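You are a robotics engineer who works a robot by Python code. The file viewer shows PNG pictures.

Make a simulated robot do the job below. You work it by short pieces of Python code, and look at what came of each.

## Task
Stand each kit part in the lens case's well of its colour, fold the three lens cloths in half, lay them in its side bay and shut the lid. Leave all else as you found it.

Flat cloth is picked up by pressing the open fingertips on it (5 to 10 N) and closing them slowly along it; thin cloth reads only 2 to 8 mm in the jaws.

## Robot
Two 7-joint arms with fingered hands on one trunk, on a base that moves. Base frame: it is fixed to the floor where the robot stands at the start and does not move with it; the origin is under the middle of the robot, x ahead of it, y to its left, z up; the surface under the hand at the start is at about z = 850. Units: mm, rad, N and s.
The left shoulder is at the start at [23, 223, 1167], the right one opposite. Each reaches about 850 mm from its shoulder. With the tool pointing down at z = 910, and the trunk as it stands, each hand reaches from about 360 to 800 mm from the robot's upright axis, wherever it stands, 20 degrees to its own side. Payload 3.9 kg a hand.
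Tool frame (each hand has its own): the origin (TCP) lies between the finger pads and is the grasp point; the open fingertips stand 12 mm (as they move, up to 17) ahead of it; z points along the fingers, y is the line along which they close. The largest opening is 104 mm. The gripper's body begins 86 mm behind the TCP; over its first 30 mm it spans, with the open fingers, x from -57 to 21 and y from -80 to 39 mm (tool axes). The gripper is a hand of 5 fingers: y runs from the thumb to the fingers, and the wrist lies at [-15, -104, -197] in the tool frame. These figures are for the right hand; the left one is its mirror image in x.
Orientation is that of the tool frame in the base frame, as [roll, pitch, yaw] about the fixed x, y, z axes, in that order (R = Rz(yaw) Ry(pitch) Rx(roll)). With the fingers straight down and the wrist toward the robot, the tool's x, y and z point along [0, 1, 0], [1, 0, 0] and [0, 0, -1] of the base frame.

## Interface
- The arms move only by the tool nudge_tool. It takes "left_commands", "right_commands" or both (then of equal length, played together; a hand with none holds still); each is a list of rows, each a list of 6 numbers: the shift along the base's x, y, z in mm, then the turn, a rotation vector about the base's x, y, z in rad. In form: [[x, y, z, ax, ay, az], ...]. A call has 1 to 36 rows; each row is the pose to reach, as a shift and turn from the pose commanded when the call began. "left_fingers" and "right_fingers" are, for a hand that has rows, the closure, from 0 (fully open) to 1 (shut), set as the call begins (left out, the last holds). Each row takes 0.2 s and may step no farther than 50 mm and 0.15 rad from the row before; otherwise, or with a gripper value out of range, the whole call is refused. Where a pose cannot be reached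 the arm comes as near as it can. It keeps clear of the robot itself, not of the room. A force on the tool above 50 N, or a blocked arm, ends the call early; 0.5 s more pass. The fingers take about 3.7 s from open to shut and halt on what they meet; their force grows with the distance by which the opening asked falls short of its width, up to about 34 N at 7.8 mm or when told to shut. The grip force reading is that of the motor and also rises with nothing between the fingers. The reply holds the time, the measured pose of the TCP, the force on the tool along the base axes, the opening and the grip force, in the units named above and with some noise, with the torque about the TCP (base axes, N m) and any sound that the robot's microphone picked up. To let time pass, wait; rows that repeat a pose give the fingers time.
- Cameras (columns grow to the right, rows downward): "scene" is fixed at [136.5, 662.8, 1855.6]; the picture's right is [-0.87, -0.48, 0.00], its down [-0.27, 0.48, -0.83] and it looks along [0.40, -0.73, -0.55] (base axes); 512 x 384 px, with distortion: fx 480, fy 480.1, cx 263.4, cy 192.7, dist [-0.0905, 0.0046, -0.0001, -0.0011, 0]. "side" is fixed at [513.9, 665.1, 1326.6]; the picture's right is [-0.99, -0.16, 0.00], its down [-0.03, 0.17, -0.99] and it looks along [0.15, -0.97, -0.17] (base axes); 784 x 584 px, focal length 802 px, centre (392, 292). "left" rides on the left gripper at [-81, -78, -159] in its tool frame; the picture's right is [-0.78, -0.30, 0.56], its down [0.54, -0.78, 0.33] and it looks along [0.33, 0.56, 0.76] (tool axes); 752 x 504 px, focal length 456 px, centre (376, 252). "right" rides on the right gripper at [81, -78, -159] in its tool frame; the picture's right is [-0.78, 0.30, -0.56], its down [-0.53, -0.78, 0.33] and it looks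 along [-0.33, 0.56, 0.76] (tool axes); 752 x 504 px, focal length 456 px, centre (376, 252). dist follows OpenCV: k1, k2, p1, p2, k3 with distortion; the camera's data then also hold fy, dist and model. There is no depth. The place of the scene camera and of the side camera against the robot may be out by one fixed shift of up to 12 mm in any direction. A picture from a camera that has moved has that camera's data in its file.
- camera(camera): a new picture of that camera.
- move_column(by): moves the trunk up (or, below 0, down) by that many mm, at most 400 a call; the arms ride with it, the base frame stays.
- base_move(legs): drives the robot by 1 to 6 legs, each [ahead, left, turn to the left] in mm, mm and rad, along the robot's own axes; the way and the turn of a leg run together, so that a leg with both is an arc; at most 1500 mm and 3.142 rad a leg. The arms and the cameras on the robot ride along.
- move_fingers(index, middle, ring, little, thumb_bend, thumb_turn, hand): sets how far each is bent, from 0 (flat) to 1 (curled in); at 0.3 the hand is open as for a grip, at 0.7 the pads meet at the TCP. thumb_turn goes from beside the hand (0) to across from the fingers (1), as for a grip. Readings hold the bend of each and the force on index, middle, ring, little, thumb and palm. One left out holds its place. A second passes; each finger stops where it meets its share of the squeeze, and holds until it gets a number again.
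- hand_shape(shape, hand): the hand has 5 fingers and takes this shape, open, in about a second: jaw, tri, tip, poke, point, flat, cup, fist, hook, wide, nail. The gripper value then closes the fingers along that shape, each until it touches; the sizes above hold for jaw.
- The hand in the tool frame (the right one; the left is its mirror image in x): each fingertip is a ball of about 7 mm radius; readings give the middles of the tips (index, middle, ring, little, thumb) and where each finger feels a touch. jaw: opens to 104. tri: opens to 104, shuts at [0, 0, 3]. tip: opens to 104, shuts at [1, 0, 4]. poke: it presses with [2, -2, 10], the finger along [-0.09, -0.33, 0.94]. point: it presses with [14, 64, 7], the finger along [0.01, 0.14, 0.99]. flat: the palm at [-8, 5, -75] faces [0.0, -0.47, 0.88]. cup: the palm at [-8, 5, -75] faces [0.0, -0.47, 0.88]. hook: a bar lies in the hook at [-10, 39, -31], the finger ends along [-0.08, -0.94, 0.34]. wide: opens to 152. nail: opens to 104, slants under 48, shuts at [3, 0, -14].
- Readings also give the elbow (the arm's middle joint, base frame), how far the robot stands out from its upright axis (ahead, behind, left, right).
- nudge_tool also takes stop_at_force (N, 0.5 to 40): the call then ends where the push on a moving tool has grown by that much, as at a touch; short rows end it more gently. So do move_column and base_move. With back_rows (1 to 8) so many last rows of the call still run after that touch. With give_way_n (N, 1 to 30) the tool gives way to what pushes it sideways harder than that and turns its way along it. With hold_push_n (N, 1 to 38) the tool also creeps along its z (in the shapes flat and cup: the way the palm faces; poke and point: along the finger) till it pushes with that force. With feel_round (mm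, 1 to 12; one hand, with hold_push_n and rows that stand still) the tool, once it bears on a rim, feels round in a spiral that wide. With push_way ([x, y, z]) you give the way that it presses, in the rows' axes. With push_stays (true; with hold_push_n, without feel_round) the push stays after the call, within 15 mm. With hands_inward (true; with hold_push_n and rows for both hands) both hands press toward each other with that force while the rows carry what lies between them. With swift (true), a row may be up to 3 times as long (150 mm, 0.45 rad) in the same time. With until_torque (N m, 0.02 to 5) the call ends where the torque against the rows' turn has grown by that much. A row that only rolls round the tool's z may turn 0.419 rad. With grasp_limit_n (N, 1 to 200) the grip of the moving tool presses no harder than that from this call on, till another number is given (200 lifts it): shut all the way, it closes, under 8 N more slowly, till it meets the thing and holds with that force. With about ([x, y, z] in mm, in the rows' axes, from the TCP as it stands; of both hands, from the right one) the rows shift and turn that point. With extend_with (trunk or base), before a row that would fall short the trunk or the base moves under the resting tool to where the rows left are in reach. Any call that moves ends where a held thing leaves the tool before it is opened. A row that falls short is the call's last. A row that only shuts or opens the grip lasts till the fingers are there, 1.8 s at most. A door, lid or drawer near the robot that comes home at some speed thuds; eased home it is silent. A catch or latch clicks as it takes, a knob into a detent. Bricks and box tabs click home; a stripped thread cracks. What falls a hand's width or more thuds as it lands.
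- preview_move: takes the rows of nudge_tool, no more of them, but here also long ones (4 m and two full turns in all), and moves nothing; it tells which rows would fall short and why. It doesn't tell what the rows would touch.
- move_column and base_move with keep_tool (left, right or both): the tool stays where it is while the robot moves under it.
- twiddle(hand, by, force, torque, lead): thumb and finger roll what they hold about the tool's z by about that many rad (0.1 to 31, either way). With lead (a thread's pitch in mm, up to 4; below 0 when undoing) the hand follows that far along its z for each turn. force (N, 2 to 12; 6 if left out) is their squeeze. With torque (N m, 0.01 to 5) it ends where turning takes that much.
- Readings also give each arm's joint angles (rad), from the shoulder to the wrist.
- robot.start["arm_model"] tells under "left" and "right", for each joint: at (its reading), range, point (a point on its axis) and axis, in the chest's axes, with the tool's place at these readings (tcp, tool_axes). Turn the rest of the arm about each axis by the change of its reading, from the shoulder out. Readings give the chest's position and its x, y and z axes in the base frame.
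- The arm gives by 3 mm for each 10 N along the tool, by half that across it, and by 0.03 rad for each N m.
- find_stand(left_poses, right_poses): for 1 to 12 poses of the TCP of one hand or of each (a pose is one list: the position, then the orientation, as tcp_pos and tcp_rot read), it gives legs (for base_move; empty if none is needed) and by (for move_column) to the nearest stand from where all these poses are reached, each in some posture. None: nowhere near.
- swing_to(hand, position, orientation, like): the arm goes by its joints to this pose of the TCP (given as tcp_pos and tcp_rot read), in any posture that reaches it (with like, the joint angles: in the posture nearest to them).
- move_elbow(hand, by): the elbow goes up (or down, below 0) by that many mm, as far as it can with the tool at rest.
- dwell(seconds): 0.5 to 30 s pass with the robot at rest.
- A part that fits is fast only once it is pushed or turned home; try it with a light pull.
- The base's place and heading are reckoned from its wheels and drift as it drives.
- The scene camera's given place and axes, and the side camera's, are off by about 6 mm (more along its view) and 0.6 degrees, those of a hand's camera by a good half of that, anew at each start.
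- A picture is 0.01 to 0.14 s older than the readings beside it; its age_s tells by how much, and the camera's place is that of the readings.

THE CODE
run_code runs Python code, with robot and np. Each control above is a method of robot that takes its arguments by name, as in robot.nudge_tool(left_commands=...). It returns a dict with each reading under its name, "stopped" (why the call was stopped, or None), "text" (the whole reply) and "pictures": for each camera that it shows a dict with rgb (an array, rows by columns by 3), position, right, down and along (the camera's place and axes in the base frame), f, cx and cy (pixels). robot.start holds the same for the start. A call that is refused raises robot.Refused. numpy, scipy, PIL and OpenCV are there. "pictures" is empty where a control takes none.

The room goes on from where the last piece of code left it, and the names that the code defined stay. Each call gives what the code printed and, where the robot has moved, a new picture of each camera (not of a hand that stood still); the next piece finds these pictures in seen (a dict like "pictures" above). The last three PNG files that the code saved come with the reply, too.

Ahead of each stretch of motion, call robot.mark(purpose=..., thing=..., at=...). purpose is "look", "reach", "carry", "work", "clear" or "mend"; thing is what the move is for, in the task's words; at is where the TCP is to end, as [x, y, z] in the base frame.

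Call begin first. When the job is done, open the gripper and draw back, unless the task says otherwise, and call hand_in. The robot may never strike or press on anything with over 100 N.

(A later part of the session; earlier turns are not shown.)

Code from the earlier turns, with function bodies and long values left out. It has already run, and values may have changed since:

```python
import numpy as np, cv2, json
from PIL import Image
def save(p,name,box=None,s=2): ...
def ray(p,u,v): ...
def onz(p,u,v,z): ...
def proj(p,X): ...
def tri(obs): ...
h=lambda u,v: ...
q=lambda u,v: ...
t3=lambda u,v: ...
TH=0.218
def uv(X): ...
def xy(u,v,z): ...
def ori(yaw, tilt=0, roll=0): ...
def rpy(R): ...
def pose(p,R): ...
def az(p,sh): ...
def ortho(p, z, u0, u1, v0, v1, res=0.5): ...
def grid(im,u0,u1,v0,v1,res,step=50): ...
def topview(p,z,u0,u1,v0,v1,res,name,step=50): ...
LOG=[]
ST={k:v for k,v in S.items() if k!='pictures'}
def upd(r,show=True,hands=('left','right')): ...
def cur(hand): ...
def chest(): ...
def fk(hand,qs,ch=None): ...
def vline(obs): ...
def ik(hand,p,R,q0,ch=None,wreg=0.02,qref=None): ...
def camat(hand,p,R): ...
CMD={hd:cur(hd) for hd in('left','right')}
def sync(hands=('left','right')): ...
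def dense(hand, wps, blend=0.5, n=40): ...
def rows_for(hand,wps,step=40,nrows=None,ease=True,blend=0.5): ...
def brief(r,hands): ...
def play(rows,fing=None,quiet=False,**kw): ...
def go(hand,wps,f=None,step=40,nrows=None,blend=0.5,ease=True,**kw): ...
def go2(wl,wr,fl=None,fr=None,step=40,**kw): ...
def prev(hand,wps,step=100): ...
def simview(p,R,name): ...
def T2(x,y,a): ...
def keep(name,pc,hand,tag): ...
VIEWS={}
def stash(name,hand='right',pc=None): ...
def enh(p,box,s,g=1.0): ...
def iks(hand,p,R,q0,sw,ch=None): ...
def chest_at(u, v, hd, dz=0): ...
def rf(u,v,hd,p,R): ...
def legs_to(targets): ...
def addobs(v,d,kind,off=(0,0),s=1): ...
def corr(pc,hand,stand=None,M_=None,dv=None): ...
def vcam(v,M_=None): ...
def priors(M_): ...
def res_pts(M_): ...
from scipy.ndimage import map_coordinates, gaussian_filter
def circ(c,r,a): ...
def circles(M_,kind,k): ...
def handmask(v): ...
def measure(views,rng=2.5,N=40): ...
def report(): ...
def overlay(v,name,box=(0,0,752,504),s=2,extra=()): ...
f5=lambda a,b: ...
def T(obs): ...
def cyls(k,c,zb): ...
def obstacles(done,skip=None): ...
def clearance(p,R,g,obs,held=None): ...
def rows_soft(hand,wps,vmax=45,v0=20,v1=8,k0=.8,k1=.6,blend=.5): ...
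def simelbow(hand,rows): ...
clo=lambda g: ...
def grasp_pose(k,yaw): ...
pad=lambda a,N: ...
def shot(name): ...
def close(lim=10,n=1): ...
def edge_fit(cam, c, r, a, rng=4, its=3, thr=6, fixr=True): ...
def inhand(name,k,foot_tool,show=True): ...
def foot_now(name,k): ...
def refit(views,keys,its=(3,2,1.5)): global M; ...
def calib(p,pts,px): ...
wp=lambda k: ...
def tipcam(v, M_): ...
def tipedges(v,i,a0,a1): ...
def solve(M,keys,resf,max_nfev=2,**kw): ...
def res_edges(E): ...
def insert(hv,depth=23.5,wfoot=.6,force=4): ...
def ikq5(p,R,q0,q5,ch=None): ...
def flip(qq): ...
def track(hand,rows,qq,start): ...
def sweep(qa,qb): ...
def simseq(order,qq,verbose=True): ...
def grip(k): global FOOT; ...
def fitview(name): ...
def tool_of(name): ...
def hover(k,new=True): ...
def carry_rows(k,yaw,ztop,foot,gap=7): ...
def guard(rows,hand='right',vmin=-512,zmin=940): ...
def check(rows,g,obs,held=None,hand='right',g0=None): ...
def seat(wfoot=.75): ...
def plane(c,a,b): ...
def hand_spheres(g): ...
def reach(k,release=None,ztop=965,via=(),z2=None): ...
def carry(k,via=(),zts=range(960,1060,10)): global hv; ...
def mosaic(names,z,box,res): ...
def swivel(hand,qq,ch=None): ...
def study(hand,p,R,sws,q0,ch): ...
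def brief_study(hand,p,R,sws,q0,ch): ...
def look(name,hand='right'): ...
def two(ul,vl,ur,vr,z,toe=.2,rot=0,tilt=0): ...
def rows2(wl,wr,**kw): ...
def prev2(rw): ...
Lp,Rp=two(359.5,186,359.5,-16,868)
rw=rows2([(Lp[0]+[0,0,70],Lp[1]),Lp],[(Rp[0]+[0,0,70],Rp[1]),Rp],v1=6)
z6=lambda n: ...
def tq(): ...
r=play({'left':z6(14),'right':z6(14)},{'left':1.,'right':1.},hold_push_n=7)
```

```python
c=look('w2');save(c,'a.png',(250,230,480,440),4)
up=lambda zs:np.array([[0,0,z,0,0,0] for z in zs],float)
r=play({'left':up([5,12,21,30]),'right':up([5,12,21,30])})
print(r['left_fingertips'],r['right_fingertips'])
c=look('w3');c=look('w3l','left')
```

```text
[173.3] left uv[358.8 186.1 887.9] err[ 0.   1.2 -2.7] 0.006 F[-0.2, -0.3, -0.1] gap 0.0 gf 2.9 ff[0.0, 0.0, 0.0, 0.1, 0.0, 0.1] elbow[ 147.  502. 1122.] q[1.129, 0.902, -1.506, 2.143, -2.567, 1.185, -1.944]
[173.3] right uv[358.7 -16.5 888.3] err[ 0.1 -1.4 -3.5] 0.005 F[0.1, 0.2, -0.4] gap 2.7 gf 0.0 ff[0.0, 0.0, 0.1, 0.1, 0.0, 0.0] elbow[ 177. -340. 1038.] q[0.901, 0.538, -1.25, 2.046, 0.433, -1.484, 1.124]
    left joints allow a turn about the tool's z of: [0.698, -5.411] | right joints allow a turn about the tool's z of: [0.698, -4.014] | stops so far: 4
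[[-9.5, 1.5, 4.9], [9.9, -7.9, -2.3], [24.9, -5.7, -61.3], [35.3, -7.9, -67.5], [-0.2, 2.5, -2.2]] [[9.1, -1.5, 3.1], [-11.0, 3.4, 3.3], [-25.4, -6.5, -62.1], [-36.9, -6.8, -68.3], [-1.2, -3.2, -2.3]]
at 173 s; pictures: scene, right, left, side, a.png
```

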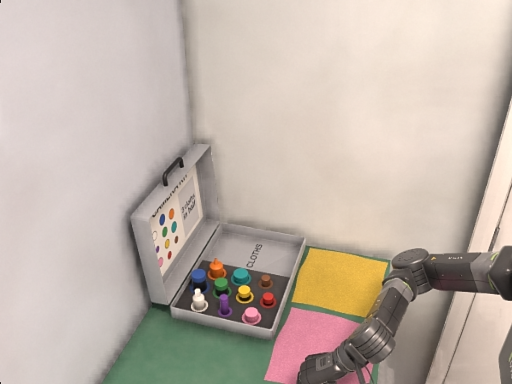

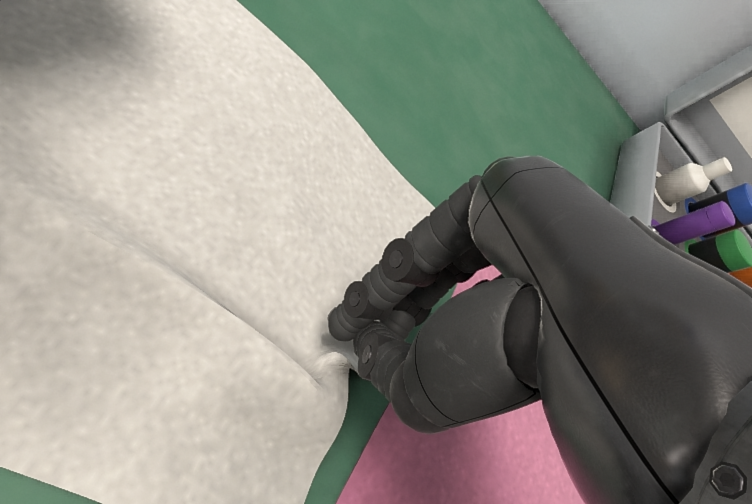

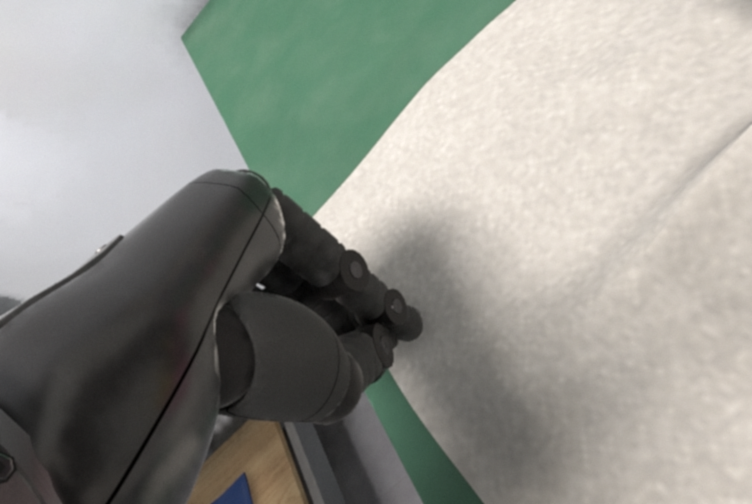

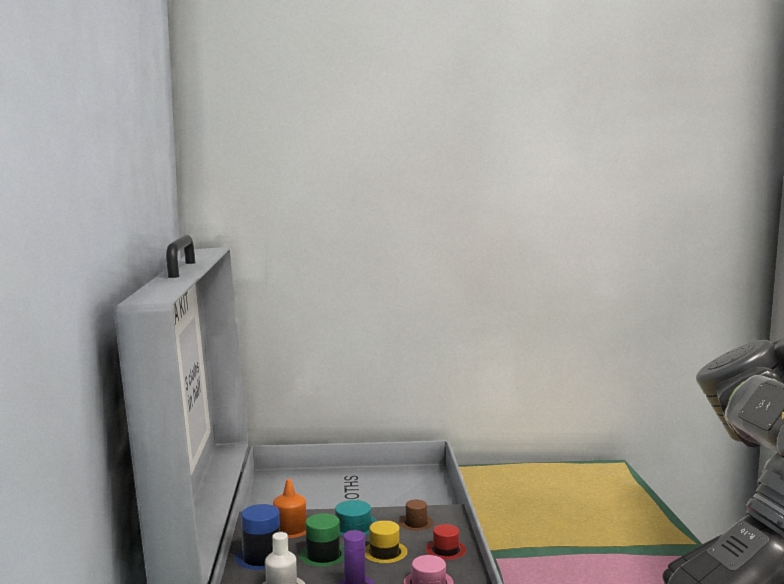

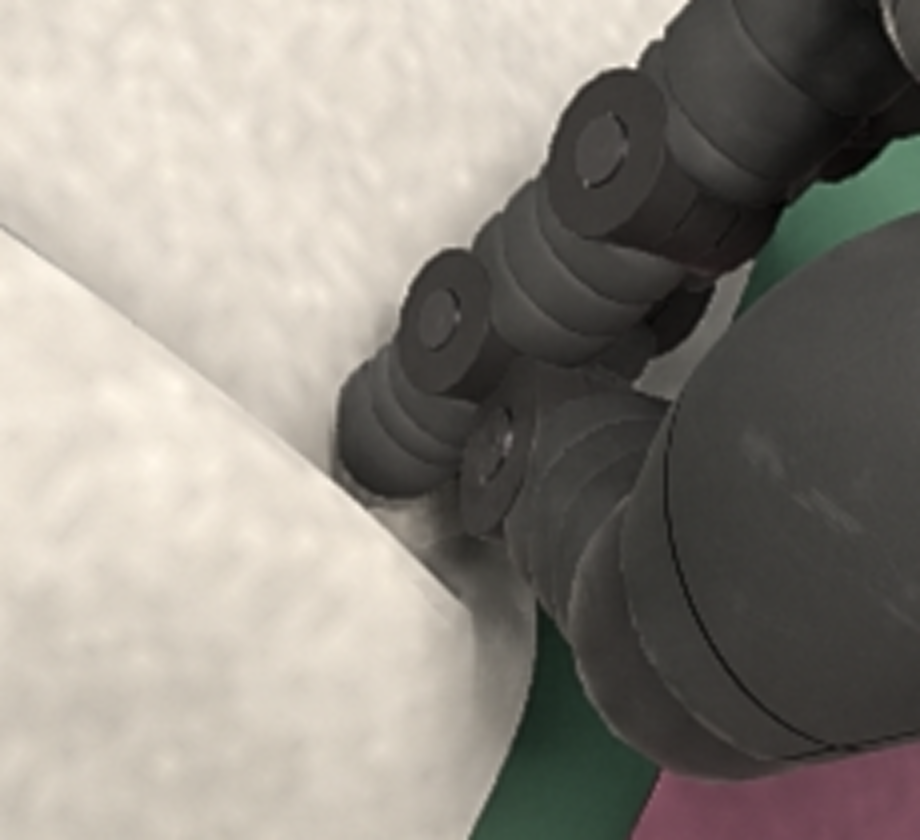

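```python
save(vcam('w3'),'a.png',(250,230,480,440),4)
box=(200,520,-90,260)
ims=[grid(mosaic(n,853,box,.5),*box,.5) for n in(['w1','w1l'],['w3','w3l'])]
Image.fromarray(np.hstack(ims)).save('b.png')
print(LOG[-2]['text'])
```

```text
clock: 170.4
left_tcp_pos: [310.1, 258.1, 860.6]
left_tcp_rot: [3.135, 0.005, 1.583]
left_contact_force: [-1.0, -0.9, 5.1]
left_wrist_torque: [0.07, -0.08, 0.06]
left_finger_gap: 8.1
left_grasp_force: 34.0
left_shape: tri
left_bend: [0.71, 0.75, 0.99, 1.0, 0.67, 1.0]
left_finger forces: [0.0, 0.0, 0.0, 0.0, 0.0, 0.1]
left_fingertips: [[-5.7, 6.2, 2.5], [9.5, -4.3, -3.5], [24.7, -6.7, -62.3], [35.8, -6.7, -67.2], [-2.4, 1.7, -4.3]]
left_joint angles: [1.077, 0.885, -1.532, 2.096, -2.641, 1.134, -1.922]
left_elbow: [34.0, 517.0, 1110.0]
right_tcp_pos: [353.7, 62.9, 861.8]
right_tcp_rot: [3.135, -0.003, 1.988]
right_contact_force: [0.6, 2.5, 4.8]
right_wrist_torque: [0.01, -0.02, -0.03]
right_finger_gap: 7.5
right_grasp_force: 34.3
right_shape: tri
right_bend: [0.73, 0.71, 1.0, 1.0, 0.65, 1.0]
right_finger forces: [0.0, 0.0, 0.0, 0.1, 0.0, 0.0]
right_fingertips: [[7.0, -2.9, 1.0], [-8.7, 7.1, -1.1], [-25.3, -7.0, -61.7], [-36.1, -7.9, -67.2], [-0.5, -2.3, -3.3]]
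right_joint angles: [0.864, 0.539, -1.286, 2.002, 0.38, -1.415, 1.136]
right_elbow: [239.0, -296.0, 1029.0]
left joints allow a turn about the tool's z of: [0.698, -5.411]
right joints allow a turn about the tool's z of: [1.92, -3.84]
trunk travel left (down, up): [-331.0, 60.0]
robot x, y, heading: [-72.7, 21.2, 0.213]
stands out: [480.0, 350.0, 530.0, 440.0]
chest position: [-97.0, 15.1, 1217.3]
chest axes: [[0.9769, 0.2131, -0.0143], [-0.2131, 0.977, -0.0008], [0.0138, 0.0038, 0.9999]]
stops so far: 4
stopped in row 1 (left hand): the held thing left the tool; the commanded pose is now the measured one
at 173 s; pictures: a.png, b.png
```

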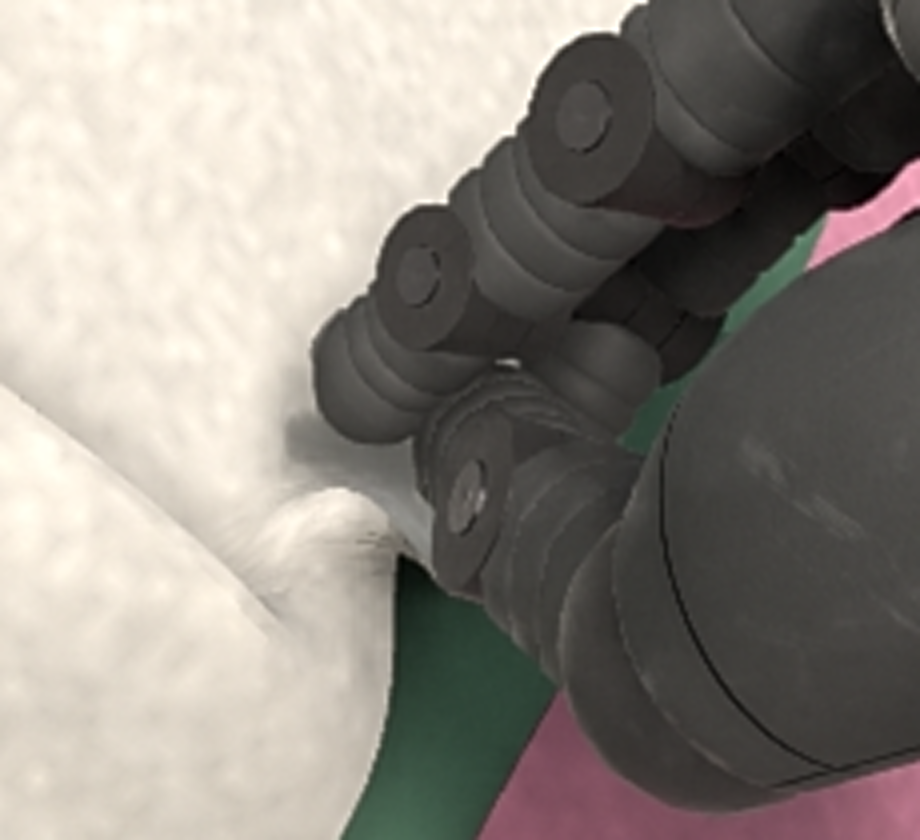

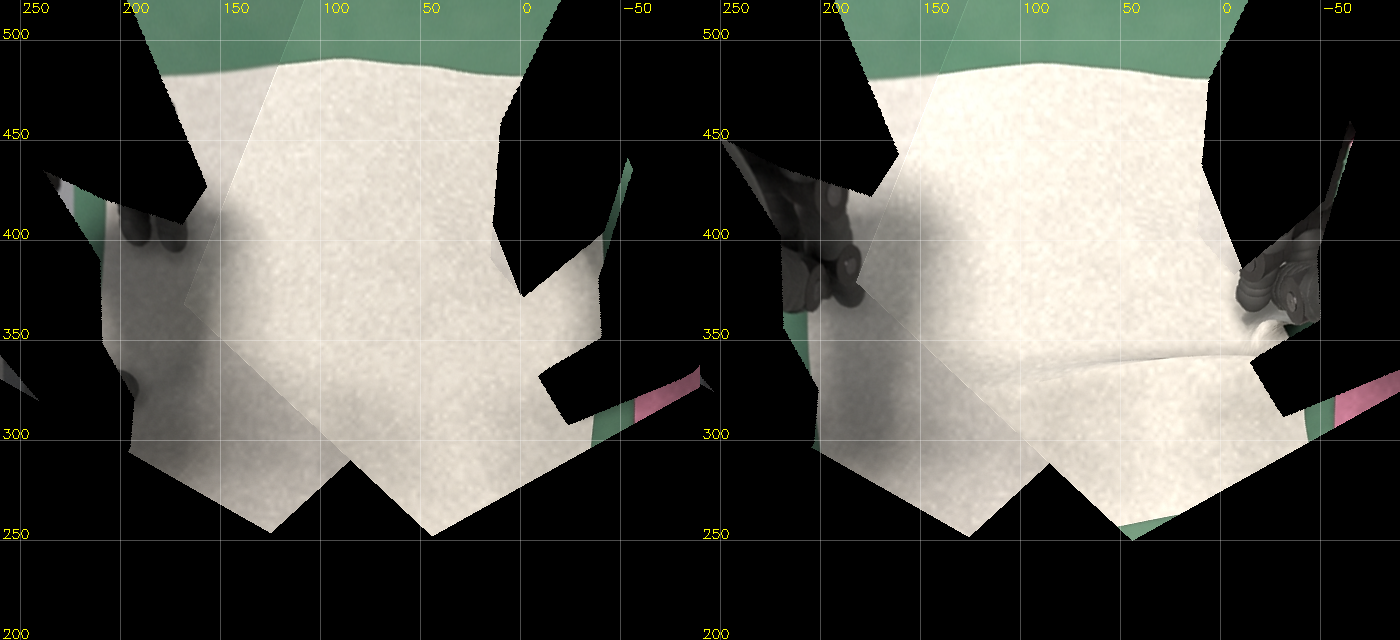

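```python
def hp(im,s=6,g=4):
    x=im.astype(float).mean(2);x=gaussian_filter(x,1.5);y=(x-gaussian_filter(x,s*3))*g+128;return np.clip(y,0,255).astype(np.uint8)
Image.fromarray(cv2.resize(hp(VIEWS['w2']['pic']['rgb'],6,8),None,fx=2,fy=2)).save('a.png')
box=(230,500,-70,230)
Image.fromarray(grid(np.dstack([hp(ortho(vcam('w2'),853,*box,.3),8,8)]*3),*box,.3,25)).save('b.png')
# far edge of the white cloth in the picture taken before the touch
import matplotlib;matplotlib.use('Agg');import matplotlib.pyplot as plt
fig,ax=plt.subplots(2,1,figsize=(14,7))
for n,(b,a_) in {'w0':((460,510,-40,215),0),'r0':((460,505,-585,-320),1)}.items():
    im=ortho(vcam(n),852,*b,.25).astype(float);ch=gaussian_filter(im[...,0],1.5);g=np.gradient(ch,axis=0);j=g.argmax(0)
    ax[a_].plot(b[3]-np.arange(im.shape[1])*.25,b[1]-j*.25,'.',ms=2);ax[a_].set_ylim(475,497);ax[a_].grid()
plt.savefig('c.png')
```

```text
Traceback (most recent call last):
  File "code72", line 8, in <module>
    import matplotlib;matplotlib.use('Agg');import matplotlib.pyplot as plt
    ^^^^^^^^^^^^^^^^^
ModuleNotFoundError: No module named 'matplotlib'
at 173 s; pictures: a.png, b.png
```

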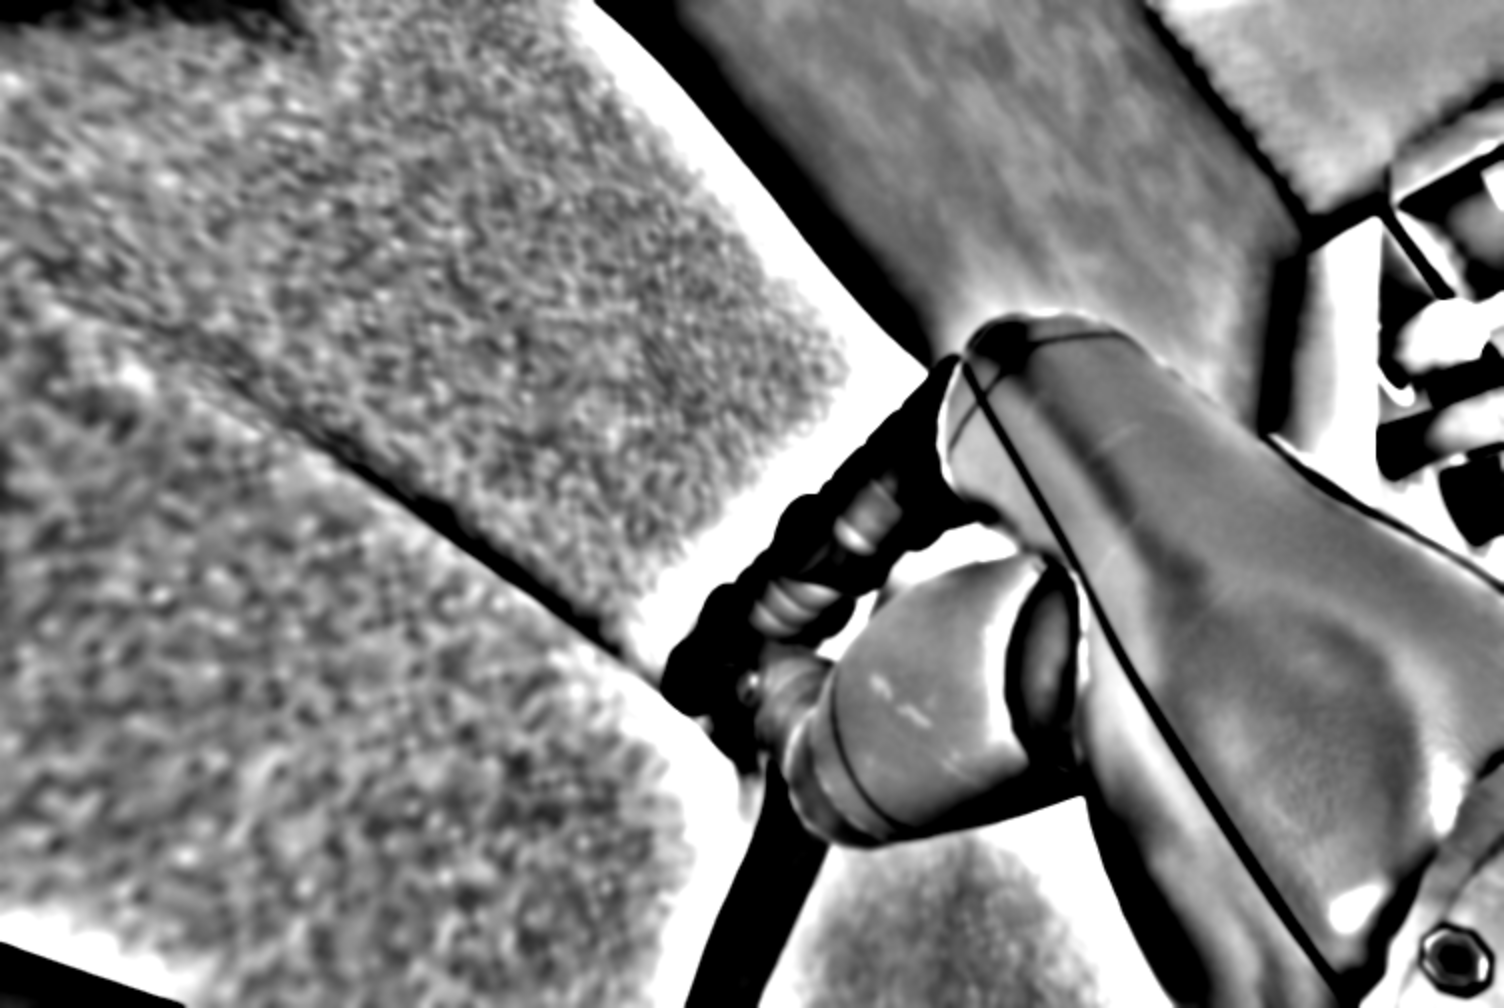

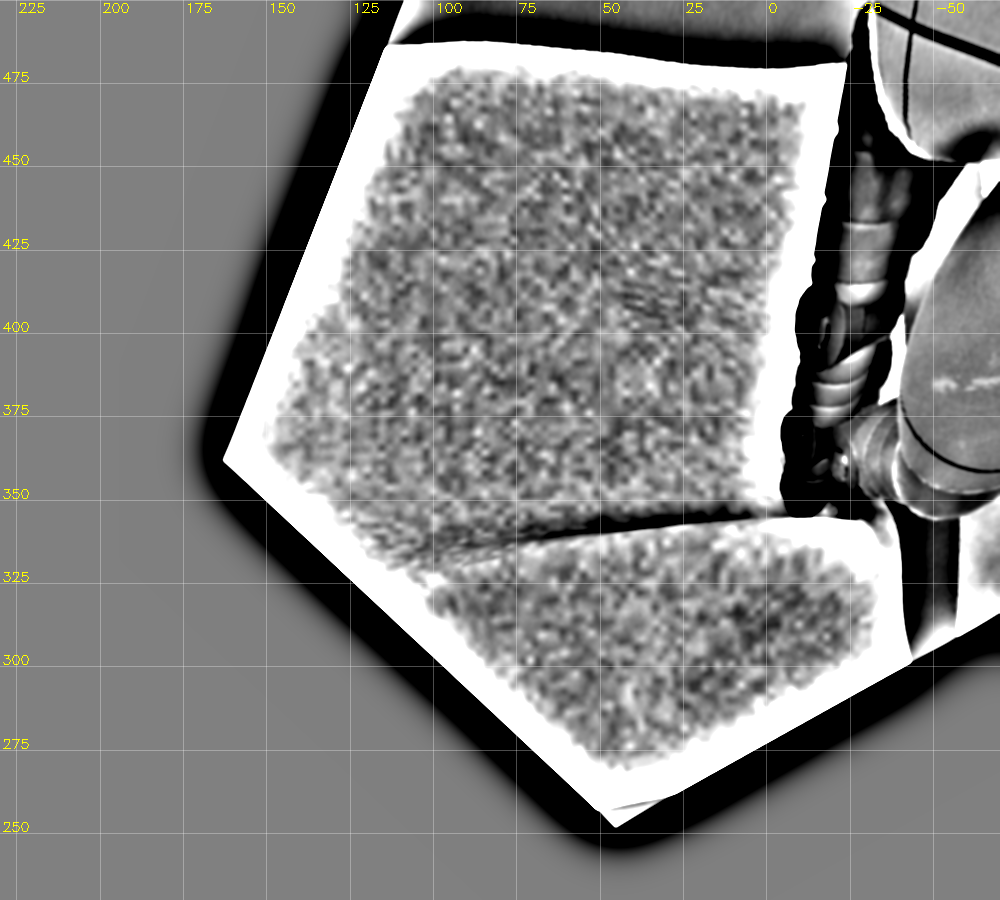

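```python
robot.mark(purpose='mend',thing='white lens cloth',at=xy(370,-12,862).round().tolist())
r=upd(robot.hand_shape(shape='jaw',hand='right'),False);r=upd(robot.hand_shape(shape='jaw',hand='left'),False);print(r['left_fingertips'],r['right_fingertips'],r['left_finger_gap'],r['right_finger_gap'])
Lp,Rp=two(359.5,180,370,-16,866,toe=.17,tilt=.012)
rw=rows2([Lp],[Rp],v0=10,v1=6);print(robot.preview_move(**{hd+'_commands':rw[hd].tolist() for hd in rw})['text'].split('\n')[0])
r=play(rw,{'left':0,'right':0})
r=play({'left':z6(6),'right':z6(6)},hold_push_n=9);tq();look('w4');look('w4l','left')
robot.mark(purpose='work',thing='white lens cloth',at=Rp[0].round().tolist())
r=play({'left':z6(10),'right':z6(10)},{'left':.5,'right':.5},hold_push_n=9);tq();look('w5');look('w5l','left')
print(r['left_fingertips'],r['right_fingertips'])
box=(200,520,-90,260)
Image.fromarray(np.hstack([grid(mosaic(n,853,box,.5),*box,.5) for n in(['w4','w4l'],['w5','w5l'])])).save('b.png')
```

```text
[[-10.2, 55.1, 4.4], [13.3, 57.8, 4.8], [28.3, 49.8, 1.8], [43.1, 43.3, -14.0], [3.6, -56.4, 1.5]] [[6.0, 58.2, 3.1], [-11.8, 58.4, 4.8], [-26.7, 59.5, 0.7], [-43.1, 57.8, -19.5], [-0.1, -59.7, 2.6]] 91.8 103.2
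every row is in reach
[176.4] left uv[359.6 180.5 863. ] err[-0.1  0.5 -3. ] 0.006 F[-0.2, -0.1, 0.0] gap 99.9 gf 0.0 ff[0.0, 0.0, 0.0, 0.0, 0.1, 0.0] elbow[ 150.  492. 1107.] q[1.075, 0.862, -1.524, 2.103, -2.653, 1.187, -1.885]
[176.4] right uv[370.4 -17.3 862.7] err[ 0.7 -1.2 -3.3] 0.006 F[0.0, 0.4, -0.3] gap 103.2 gf 0.1 ff[0.0, 0.0, 0.0, 0.1, 0.1, 0.1] elbow[ 171. -336. 1028.] q[0.866, 0.524, -1.264, 1.97, 0.379, -1.426, 1.136]
    left joints allow a turn about the tool's z of: [0.698, -5.411] | right joints allow a turn about the tool's z of: [1.92, -3.84] | stops so far: 4
[178.2] left uv[359.6 180.7 860.6] err[-0.1  0.7 -5.4] 0.015 F[-2.7, 0.1, 8.2] gap 99.9 gf 0.0 ff[0.1, 0.0, 0.0, 0.0, 0.1, 0.1] elbow[ 149.  492. 1104.] q[1.063, 0.86, -1.527, 2.1, -2.688, 1.183, -1.873]
[178.2] right uv[369.9 -17.9 860.8] err[ 0.3 -1.9 -5.2] 0.011 F[-0.5, -1.3, 8.1] gap 97.8 gf 0.1 ff[0.0, 0.0, 0.0, 0.1, 0.1, 0.1] elbow[ 170. -337. 1027.] q[0.857, 0.525, -1.269, 1.969, 0.358, -1.415, 1.138]
    left_mean force: [-1.49, -0.04, 6.85] | right_mean force: [-0.02, -0.46, 7.15] | left joints allow a turn about the tool's z of: [0.698, -5.411] | right joints allow a turn about the tool's z of: [0.873, -3.84] | stops so far: 4
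left torque in tool [-0.53  0.16 -0.13] F [ 0.3 -2.5 -8.3]
right torque in tool [-0.24 -0.13  0.02] F [-1.  -0.8 -8.1]
[180.4] left uv[362.6 180.  862.4] err[3.1 0.  1.8] 0.008 F[1.0, -0.8, 5.0] gap 49.5 gf 0.1 ff[0.0, 0.0, 0.0, 0.1, 0.0, 0.1] elbow[ 151.  491. 1105.] q[1.072, 0.857, -1.524, 2.094, -2.667, 1.185, -1.883]
[180.4] right uv[372.1 -15.8 860.9] err[1.7 2.5 0.1] 0.010 F[1.2, 1.3, 3.1] gap 21.9 gf 15.3 ff[0.1, 0.1, 0.1, 0.0, 0.0, 0.0] elbow[ 172. -335. 1027.] q[0.86, 0.518, -1.264, 1.962, 0.37, -1.417, 1.133]
    left_mean force: [-2.34, -0.82, 8.45] | right_mean force: [-3.11, -0.66, 9.74] | left joints allow a turn about the tool's z of: [0.698, -5.411] | right joints allow a turn about the tool's z of: [0.873, -3.84] | stops so far: 4 | stopped in row 4 (left hand): the held thing left the tool; the commanded pose is now the measured one
left torque in tool [-0.06  0.12 -0.08] F [-0.8  1.  -5. ]
right torque in tool [ 0.   -0.01 -0.  ] F [ 0.8  1.6 -3.1]
[[-6.2, 39.5, 3.2], [11.4, 32.0, 3.8], [27.1, 33.1, 0.2], [42.2, 36.3, -11.8], [-0.4, -30.0, 2.0]] [[6.0, 10.9, 2.2], [-11.1, 16.7, 1.9], [-27.2, 13.4, 0.7], [-43.3, 15.8, -11.6], [0.5, -5.4, -1.9]]
at 181 s; pictures: scene, right, left, side, b.png
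```

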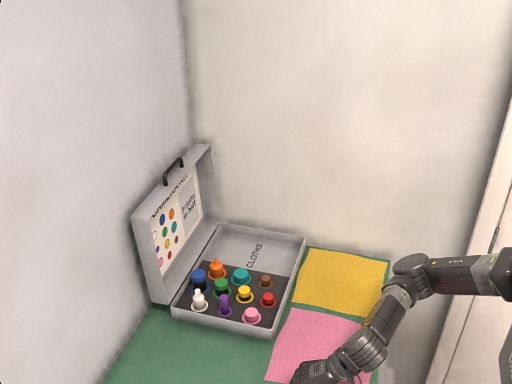

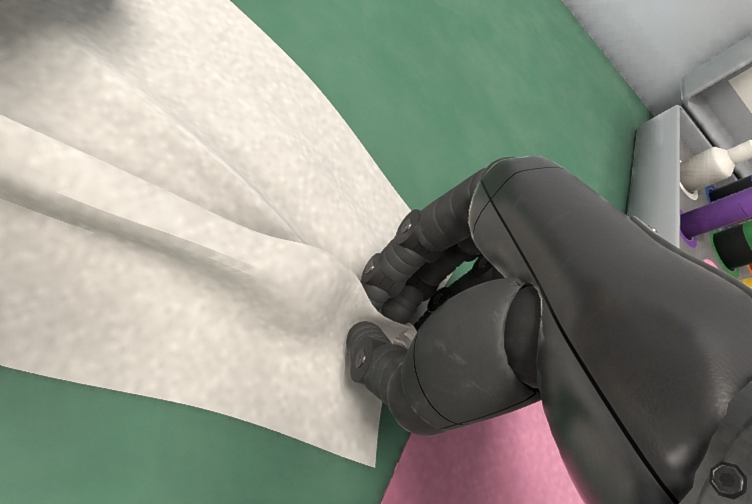

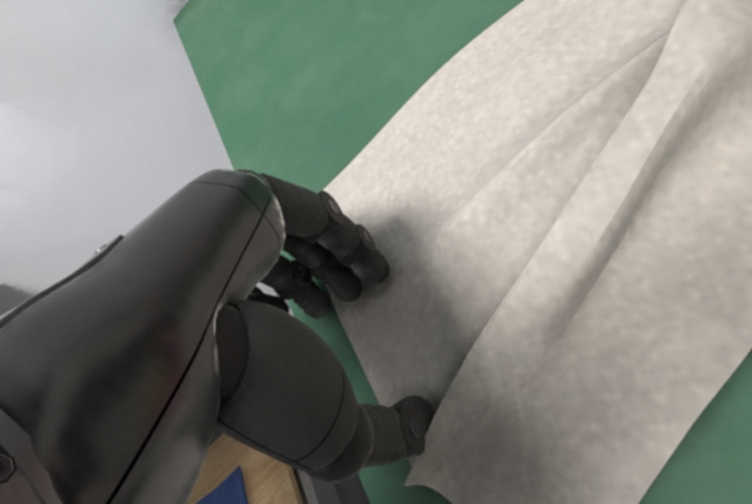

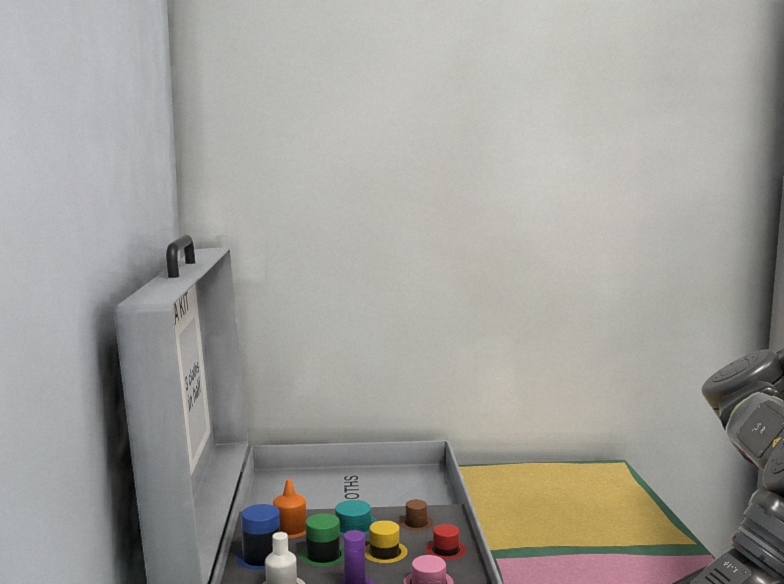

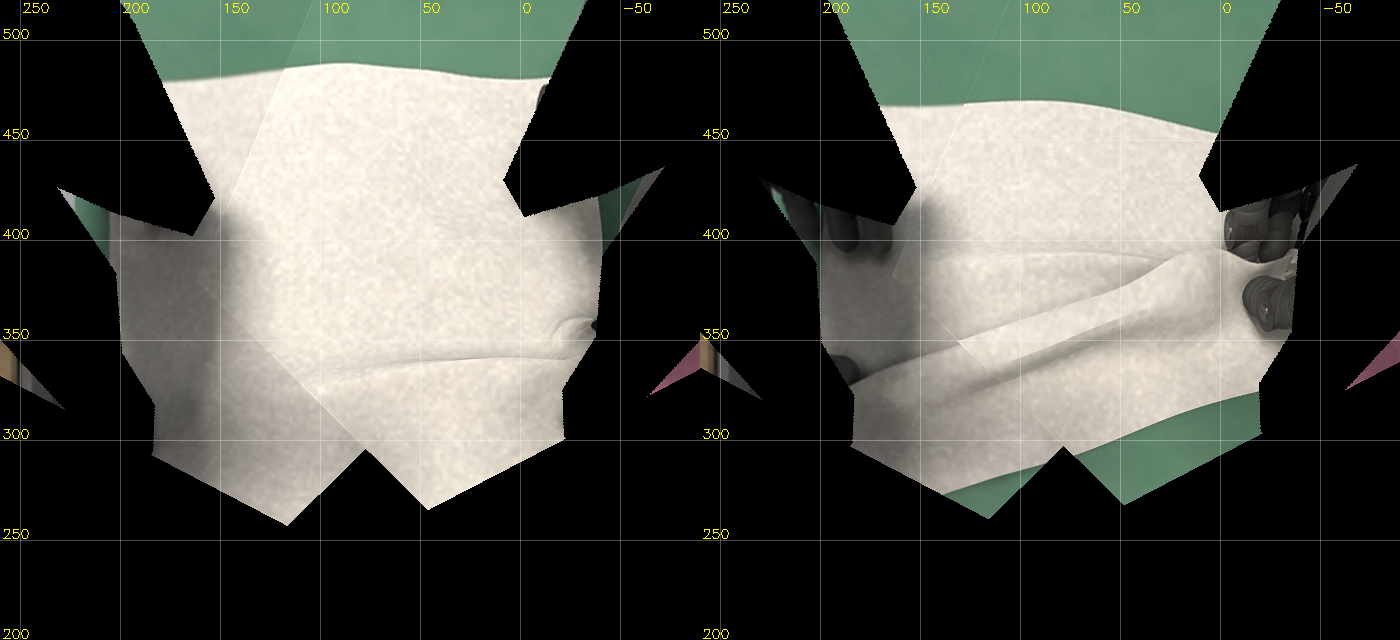

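```python
robot.mark(purpose='mend',thing='white lens cloth',at=cur('right')[0].round().tolist())
r=play({'left':z6(15),'right':z6(15)},{'left':0,'right':0},hold_push_n=6);tq();look('w6');look('w6l','left')
print(r['left_fingertips'],r['right_fingertips'])
Image.fromarray(grid(mosaic(['w6','w6l'],853,box,.4),*box,.4)).save('b.png')
```

```text
[185.1] left uv[361.6 180.  861.1] err[-1.  -0.3 -1.3] 0.002 F[-1.2, -0.2, 4.6] gap 95.7 gf 0.1 ff[0.0, 0.0, 0.0, 0.0, 0.0, 0.0] elbow[ 150.  491. 1104.] q[1.068, 0.857, -1.525, 2.096, -2.676, 1.183, -1.88]
[185.1] right uv[372.4 -15.7 860.8] err[ 0.3  0.2 -0.1] 0.008 F[1.9, 0.9, 4.4] gap 95.4 gf 0.0 ff[0.0, 0.0, 0.0, 0.0, 0.1, 0.0] elbow[ 170. -336. 1026.] q[0.857, 0.52, -1.264, 1.963, 0.36, -1.414, 1.133]
    left_mean force: [0.31, -0.48, 6.33] | right_mean force: [1.31, 0.67, 5.71] | left joints allow a turn about the tool's z of: [0.698, -5.411] | right joints allow a turn about the tool's z of: [0.873, -3.84] | stops so far: 4
left torque in tool [-0.28  0.08 -0.04] F [-0.1 -1.1 -4.6]
right torque in tool [-0.17 -0.1  -0.01] F [ 0.1  2.2 -4.4]
[[-5.5, 58.1, 3.6], [11.3, 56.3, 4.3], [28.2, 59.2, 0.1], [42.7, 53.8, -18.1], [-0.7, -59.1, 0.5]] [[5.6, 58.8, 2.4], [-11.3, 57.5, 4.2], [-27.2, 59.7, 0.0], [-43.1, 56.3, -19.4], [-0.1, -57.1, 1.1]]
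at 185 s; pictures: scene, right, left, side, b.png
```

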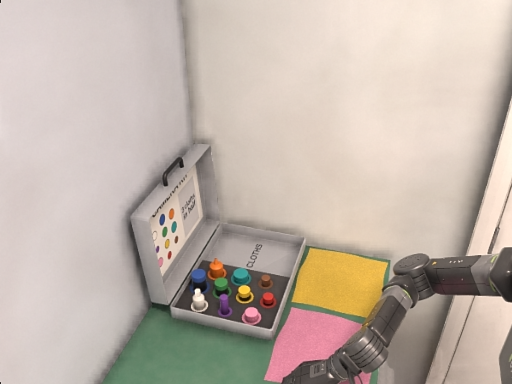

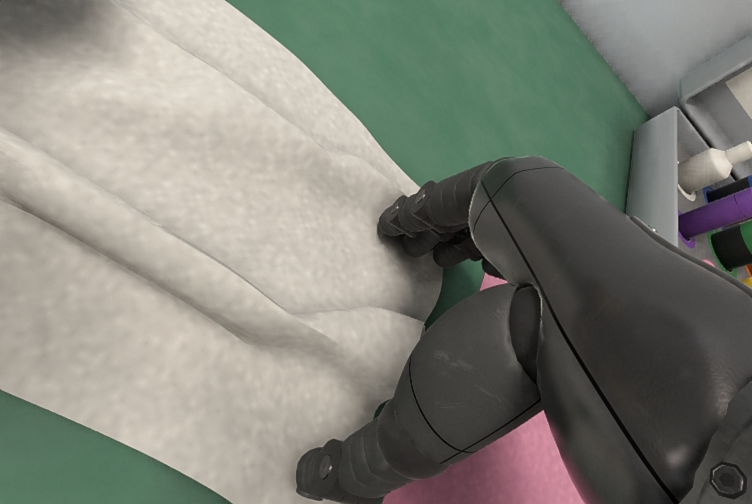

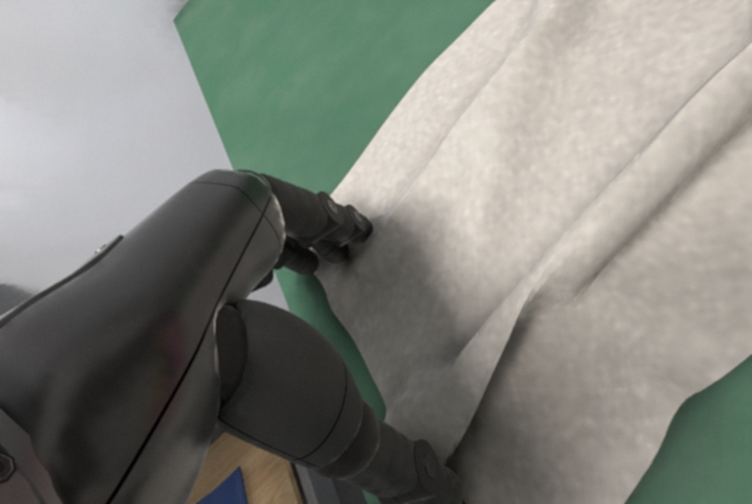

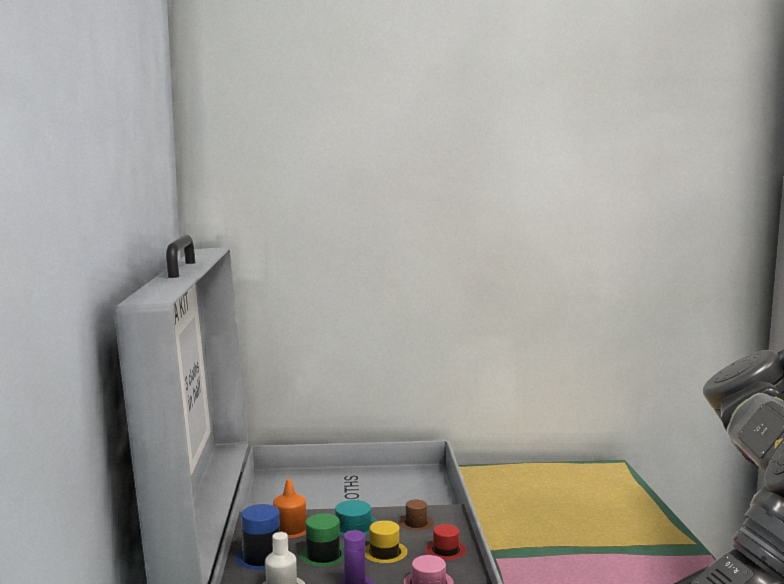

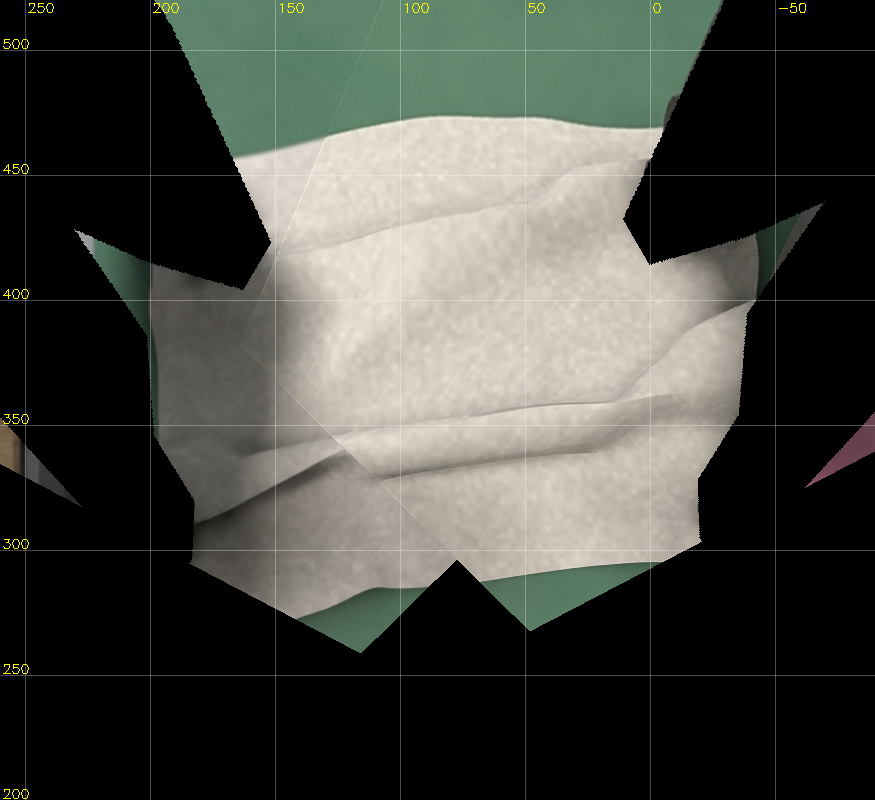

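```python
Lp,Rp=two(400,185,400,-25,975,toe=.17)
rw=rows2([(CMD['left'][0]+[0,0,60],None),Lp],[(CMD['right'][0]+[0,0,60],None),Rp],v0=12,v1=12)
robot.mark(purpose='mend',thing='white lens cloth',at=Rp[0].round().tolist())
r=play(rw);look('w7');look('w7l','left')
box=(220,520,-90,260)
Image.fromarray(np.hstack([grid(mosaic([n],855,box,.42),*box,.42) for n in('w7l','w7')])).save('b.png')
```

```text
[187.5] left uv[399.7 184.9 972.7] err[-0.3 -0.1 -2.3] 0.007 F[-0.2, -0.5, -0.1] gap 98.7 gf 0.0 ff[0.0, 0.1, 0.0, 0.0, 0.0, 0.0] elbow[ 172.  491. 1157.] q[1.309, 0.855, -1.391, 2.077, -2.302, 1.311, -2.053]
[187.5] right uv[399.5 -25.8 970.6] err[-0.3 -0.9 -4.4] 0.006 F[0.0, 0.3, -0.3] gap 103.8 gf 0.1 ff[0.0, 0.1, 0.1, 0.1, 0.0, 0.0] elbow[ 207. -333. 1076.] q[1.059, 0.504, -1.112, 1.991, 0.632, -1.602, 1.035]
    left joints allow a turn about the tool's z of: [0.698, -5.411] | right joints allow a turn about the tool's z of: [1.92, -3.84] | stops so far: 4
at 188 s; pictures: scene, right, left, side, b.png
```

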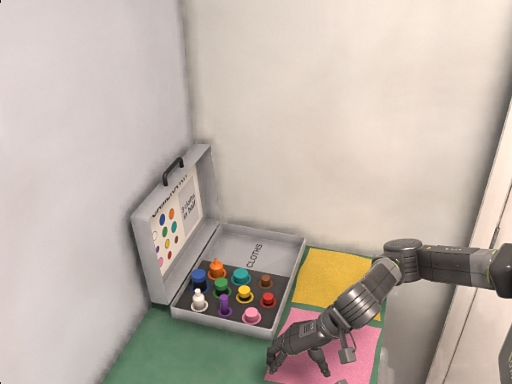

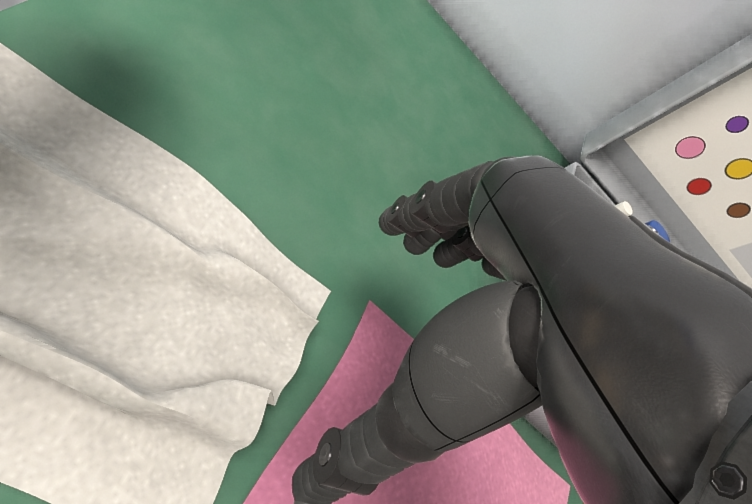

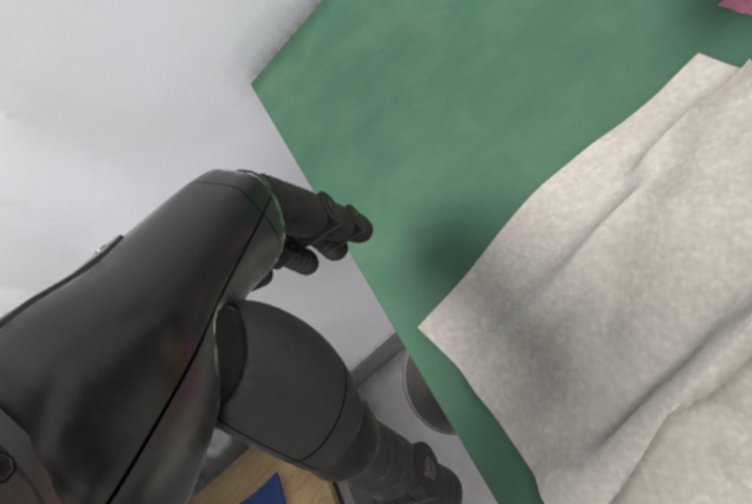

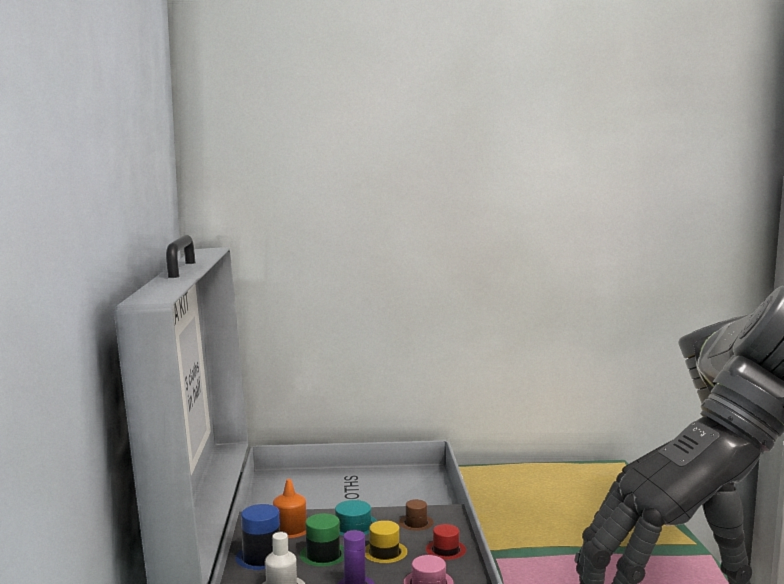

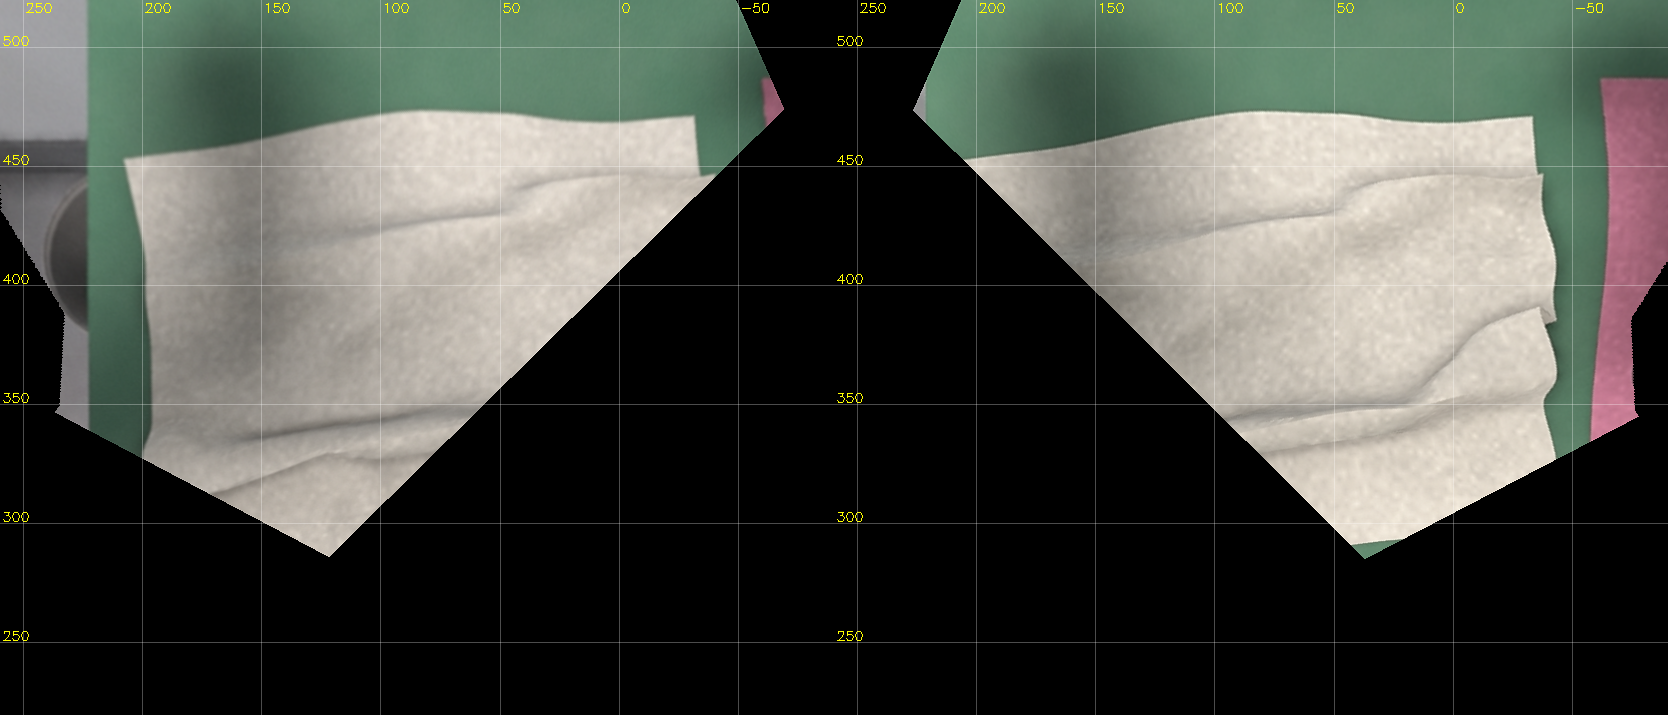

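```python
for u_ in(290,445):
  for yaw in(-.9,-1.2,-1.57):
    p,R=xy(u_,82,866),ori(TH+yaw)
    rw=rows_soft('left',[(p+[0,0,80],R),(p,R)]);e,qq=simelbow('left',rw)
    print('L',u_,yaw,e[-1],qq,robot.preview_move(left_commands=rw.tolist())['text'].split('\n')[0][:230])
for u_ in(290,445):
  for yaw in(1.2,1.57):
    p,R=xy(u_,82,866),ori(TH+yaw)
    rw=rows_soft('right',[(p+[0,0,80],R),(p,R)]);e,qq=simelbow('right',rw);print('R',u_,yaw,e[-1],qq)
```

```text
L 290 -0.9 [ 175.  468. 1099.    0.] [ 1.11  0.75 -1.58  2.15 -2.43  0.94 -2.48] every row is in reach
L 290 -1.2 [ 177.  471. 1110.    0.] [ 1.15  0.76 -1.59  2.06 -2.11  0.8  -2.96] every row is in reach
L 290 -1.57 [ 249.  365. 1300.   10.] [ 1.91  0.37 -2.57  1.99 -1.82  0.01 -3.  ] left hand would fall short: row 9, 10, 11, 12, 13, 14 (row 9: joint 7 at its end (1 is at the shoulder); short by 11.0 mm and 0.105 rad; another posture of the arm reaches the last pose; with extend_with the robot looks for a plac
L 445 -0.9 [ 217.  417. 1108.    0.] [ 1.19  0.56 -1.49  1.57 -2.    0.8  -2.99] every row is in reach
L 445 -1.2 [ 259.  358. 1267.   19.] [ 1.8   0.35 -2.43  1.61 -1.57  0.13 -3.  ] left hand would fall short: row 7, 8, 9, 10, 11 (row 7: joint 7 at its end (1 is at the shoulder); short by 12.0 mm and 0.087 rad; another posture of the arm reaches the last pose; with extend_with the robot looks for a place from
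L 445 -1.57 [ 269.  327. 1258.   10.] [ 1.77  0.24 -2.57  1.3  -2.86 -0.54 -1.91] left hand would fall short: row 7, 8, 9, 10, 11, 12, 13, 14 (row 7: joint 7 at its end (1 is at the shoulder); short by 8.0 mm and 0.105 rad; another posture of the arm reaches the last pose; with extend_with the robot looks for a
R 290 1.2 [ 190. -313. 1034.    0.] [ 0.92  0.45 -1.33  1.94  0.87 -1.07  0.2 ]
R 290 1.57 [ 199. -305. 1041.    0.] [ 0.95  0.42 -1.3   1.81  1.22 -1.07 -0.34]
R 445 1.2 [ 226. -253. 1055.    0.] [ 1.03  0.25 -1.18  1.31  1.19 -1.01 -0.32]
R 445 1.57 [ 236. -226. 1063.    0.] [ 1.07  0.17 -1.13  1.1   1.44 -1.16 -0.87]
at 188 s; pictures: scene, side
```

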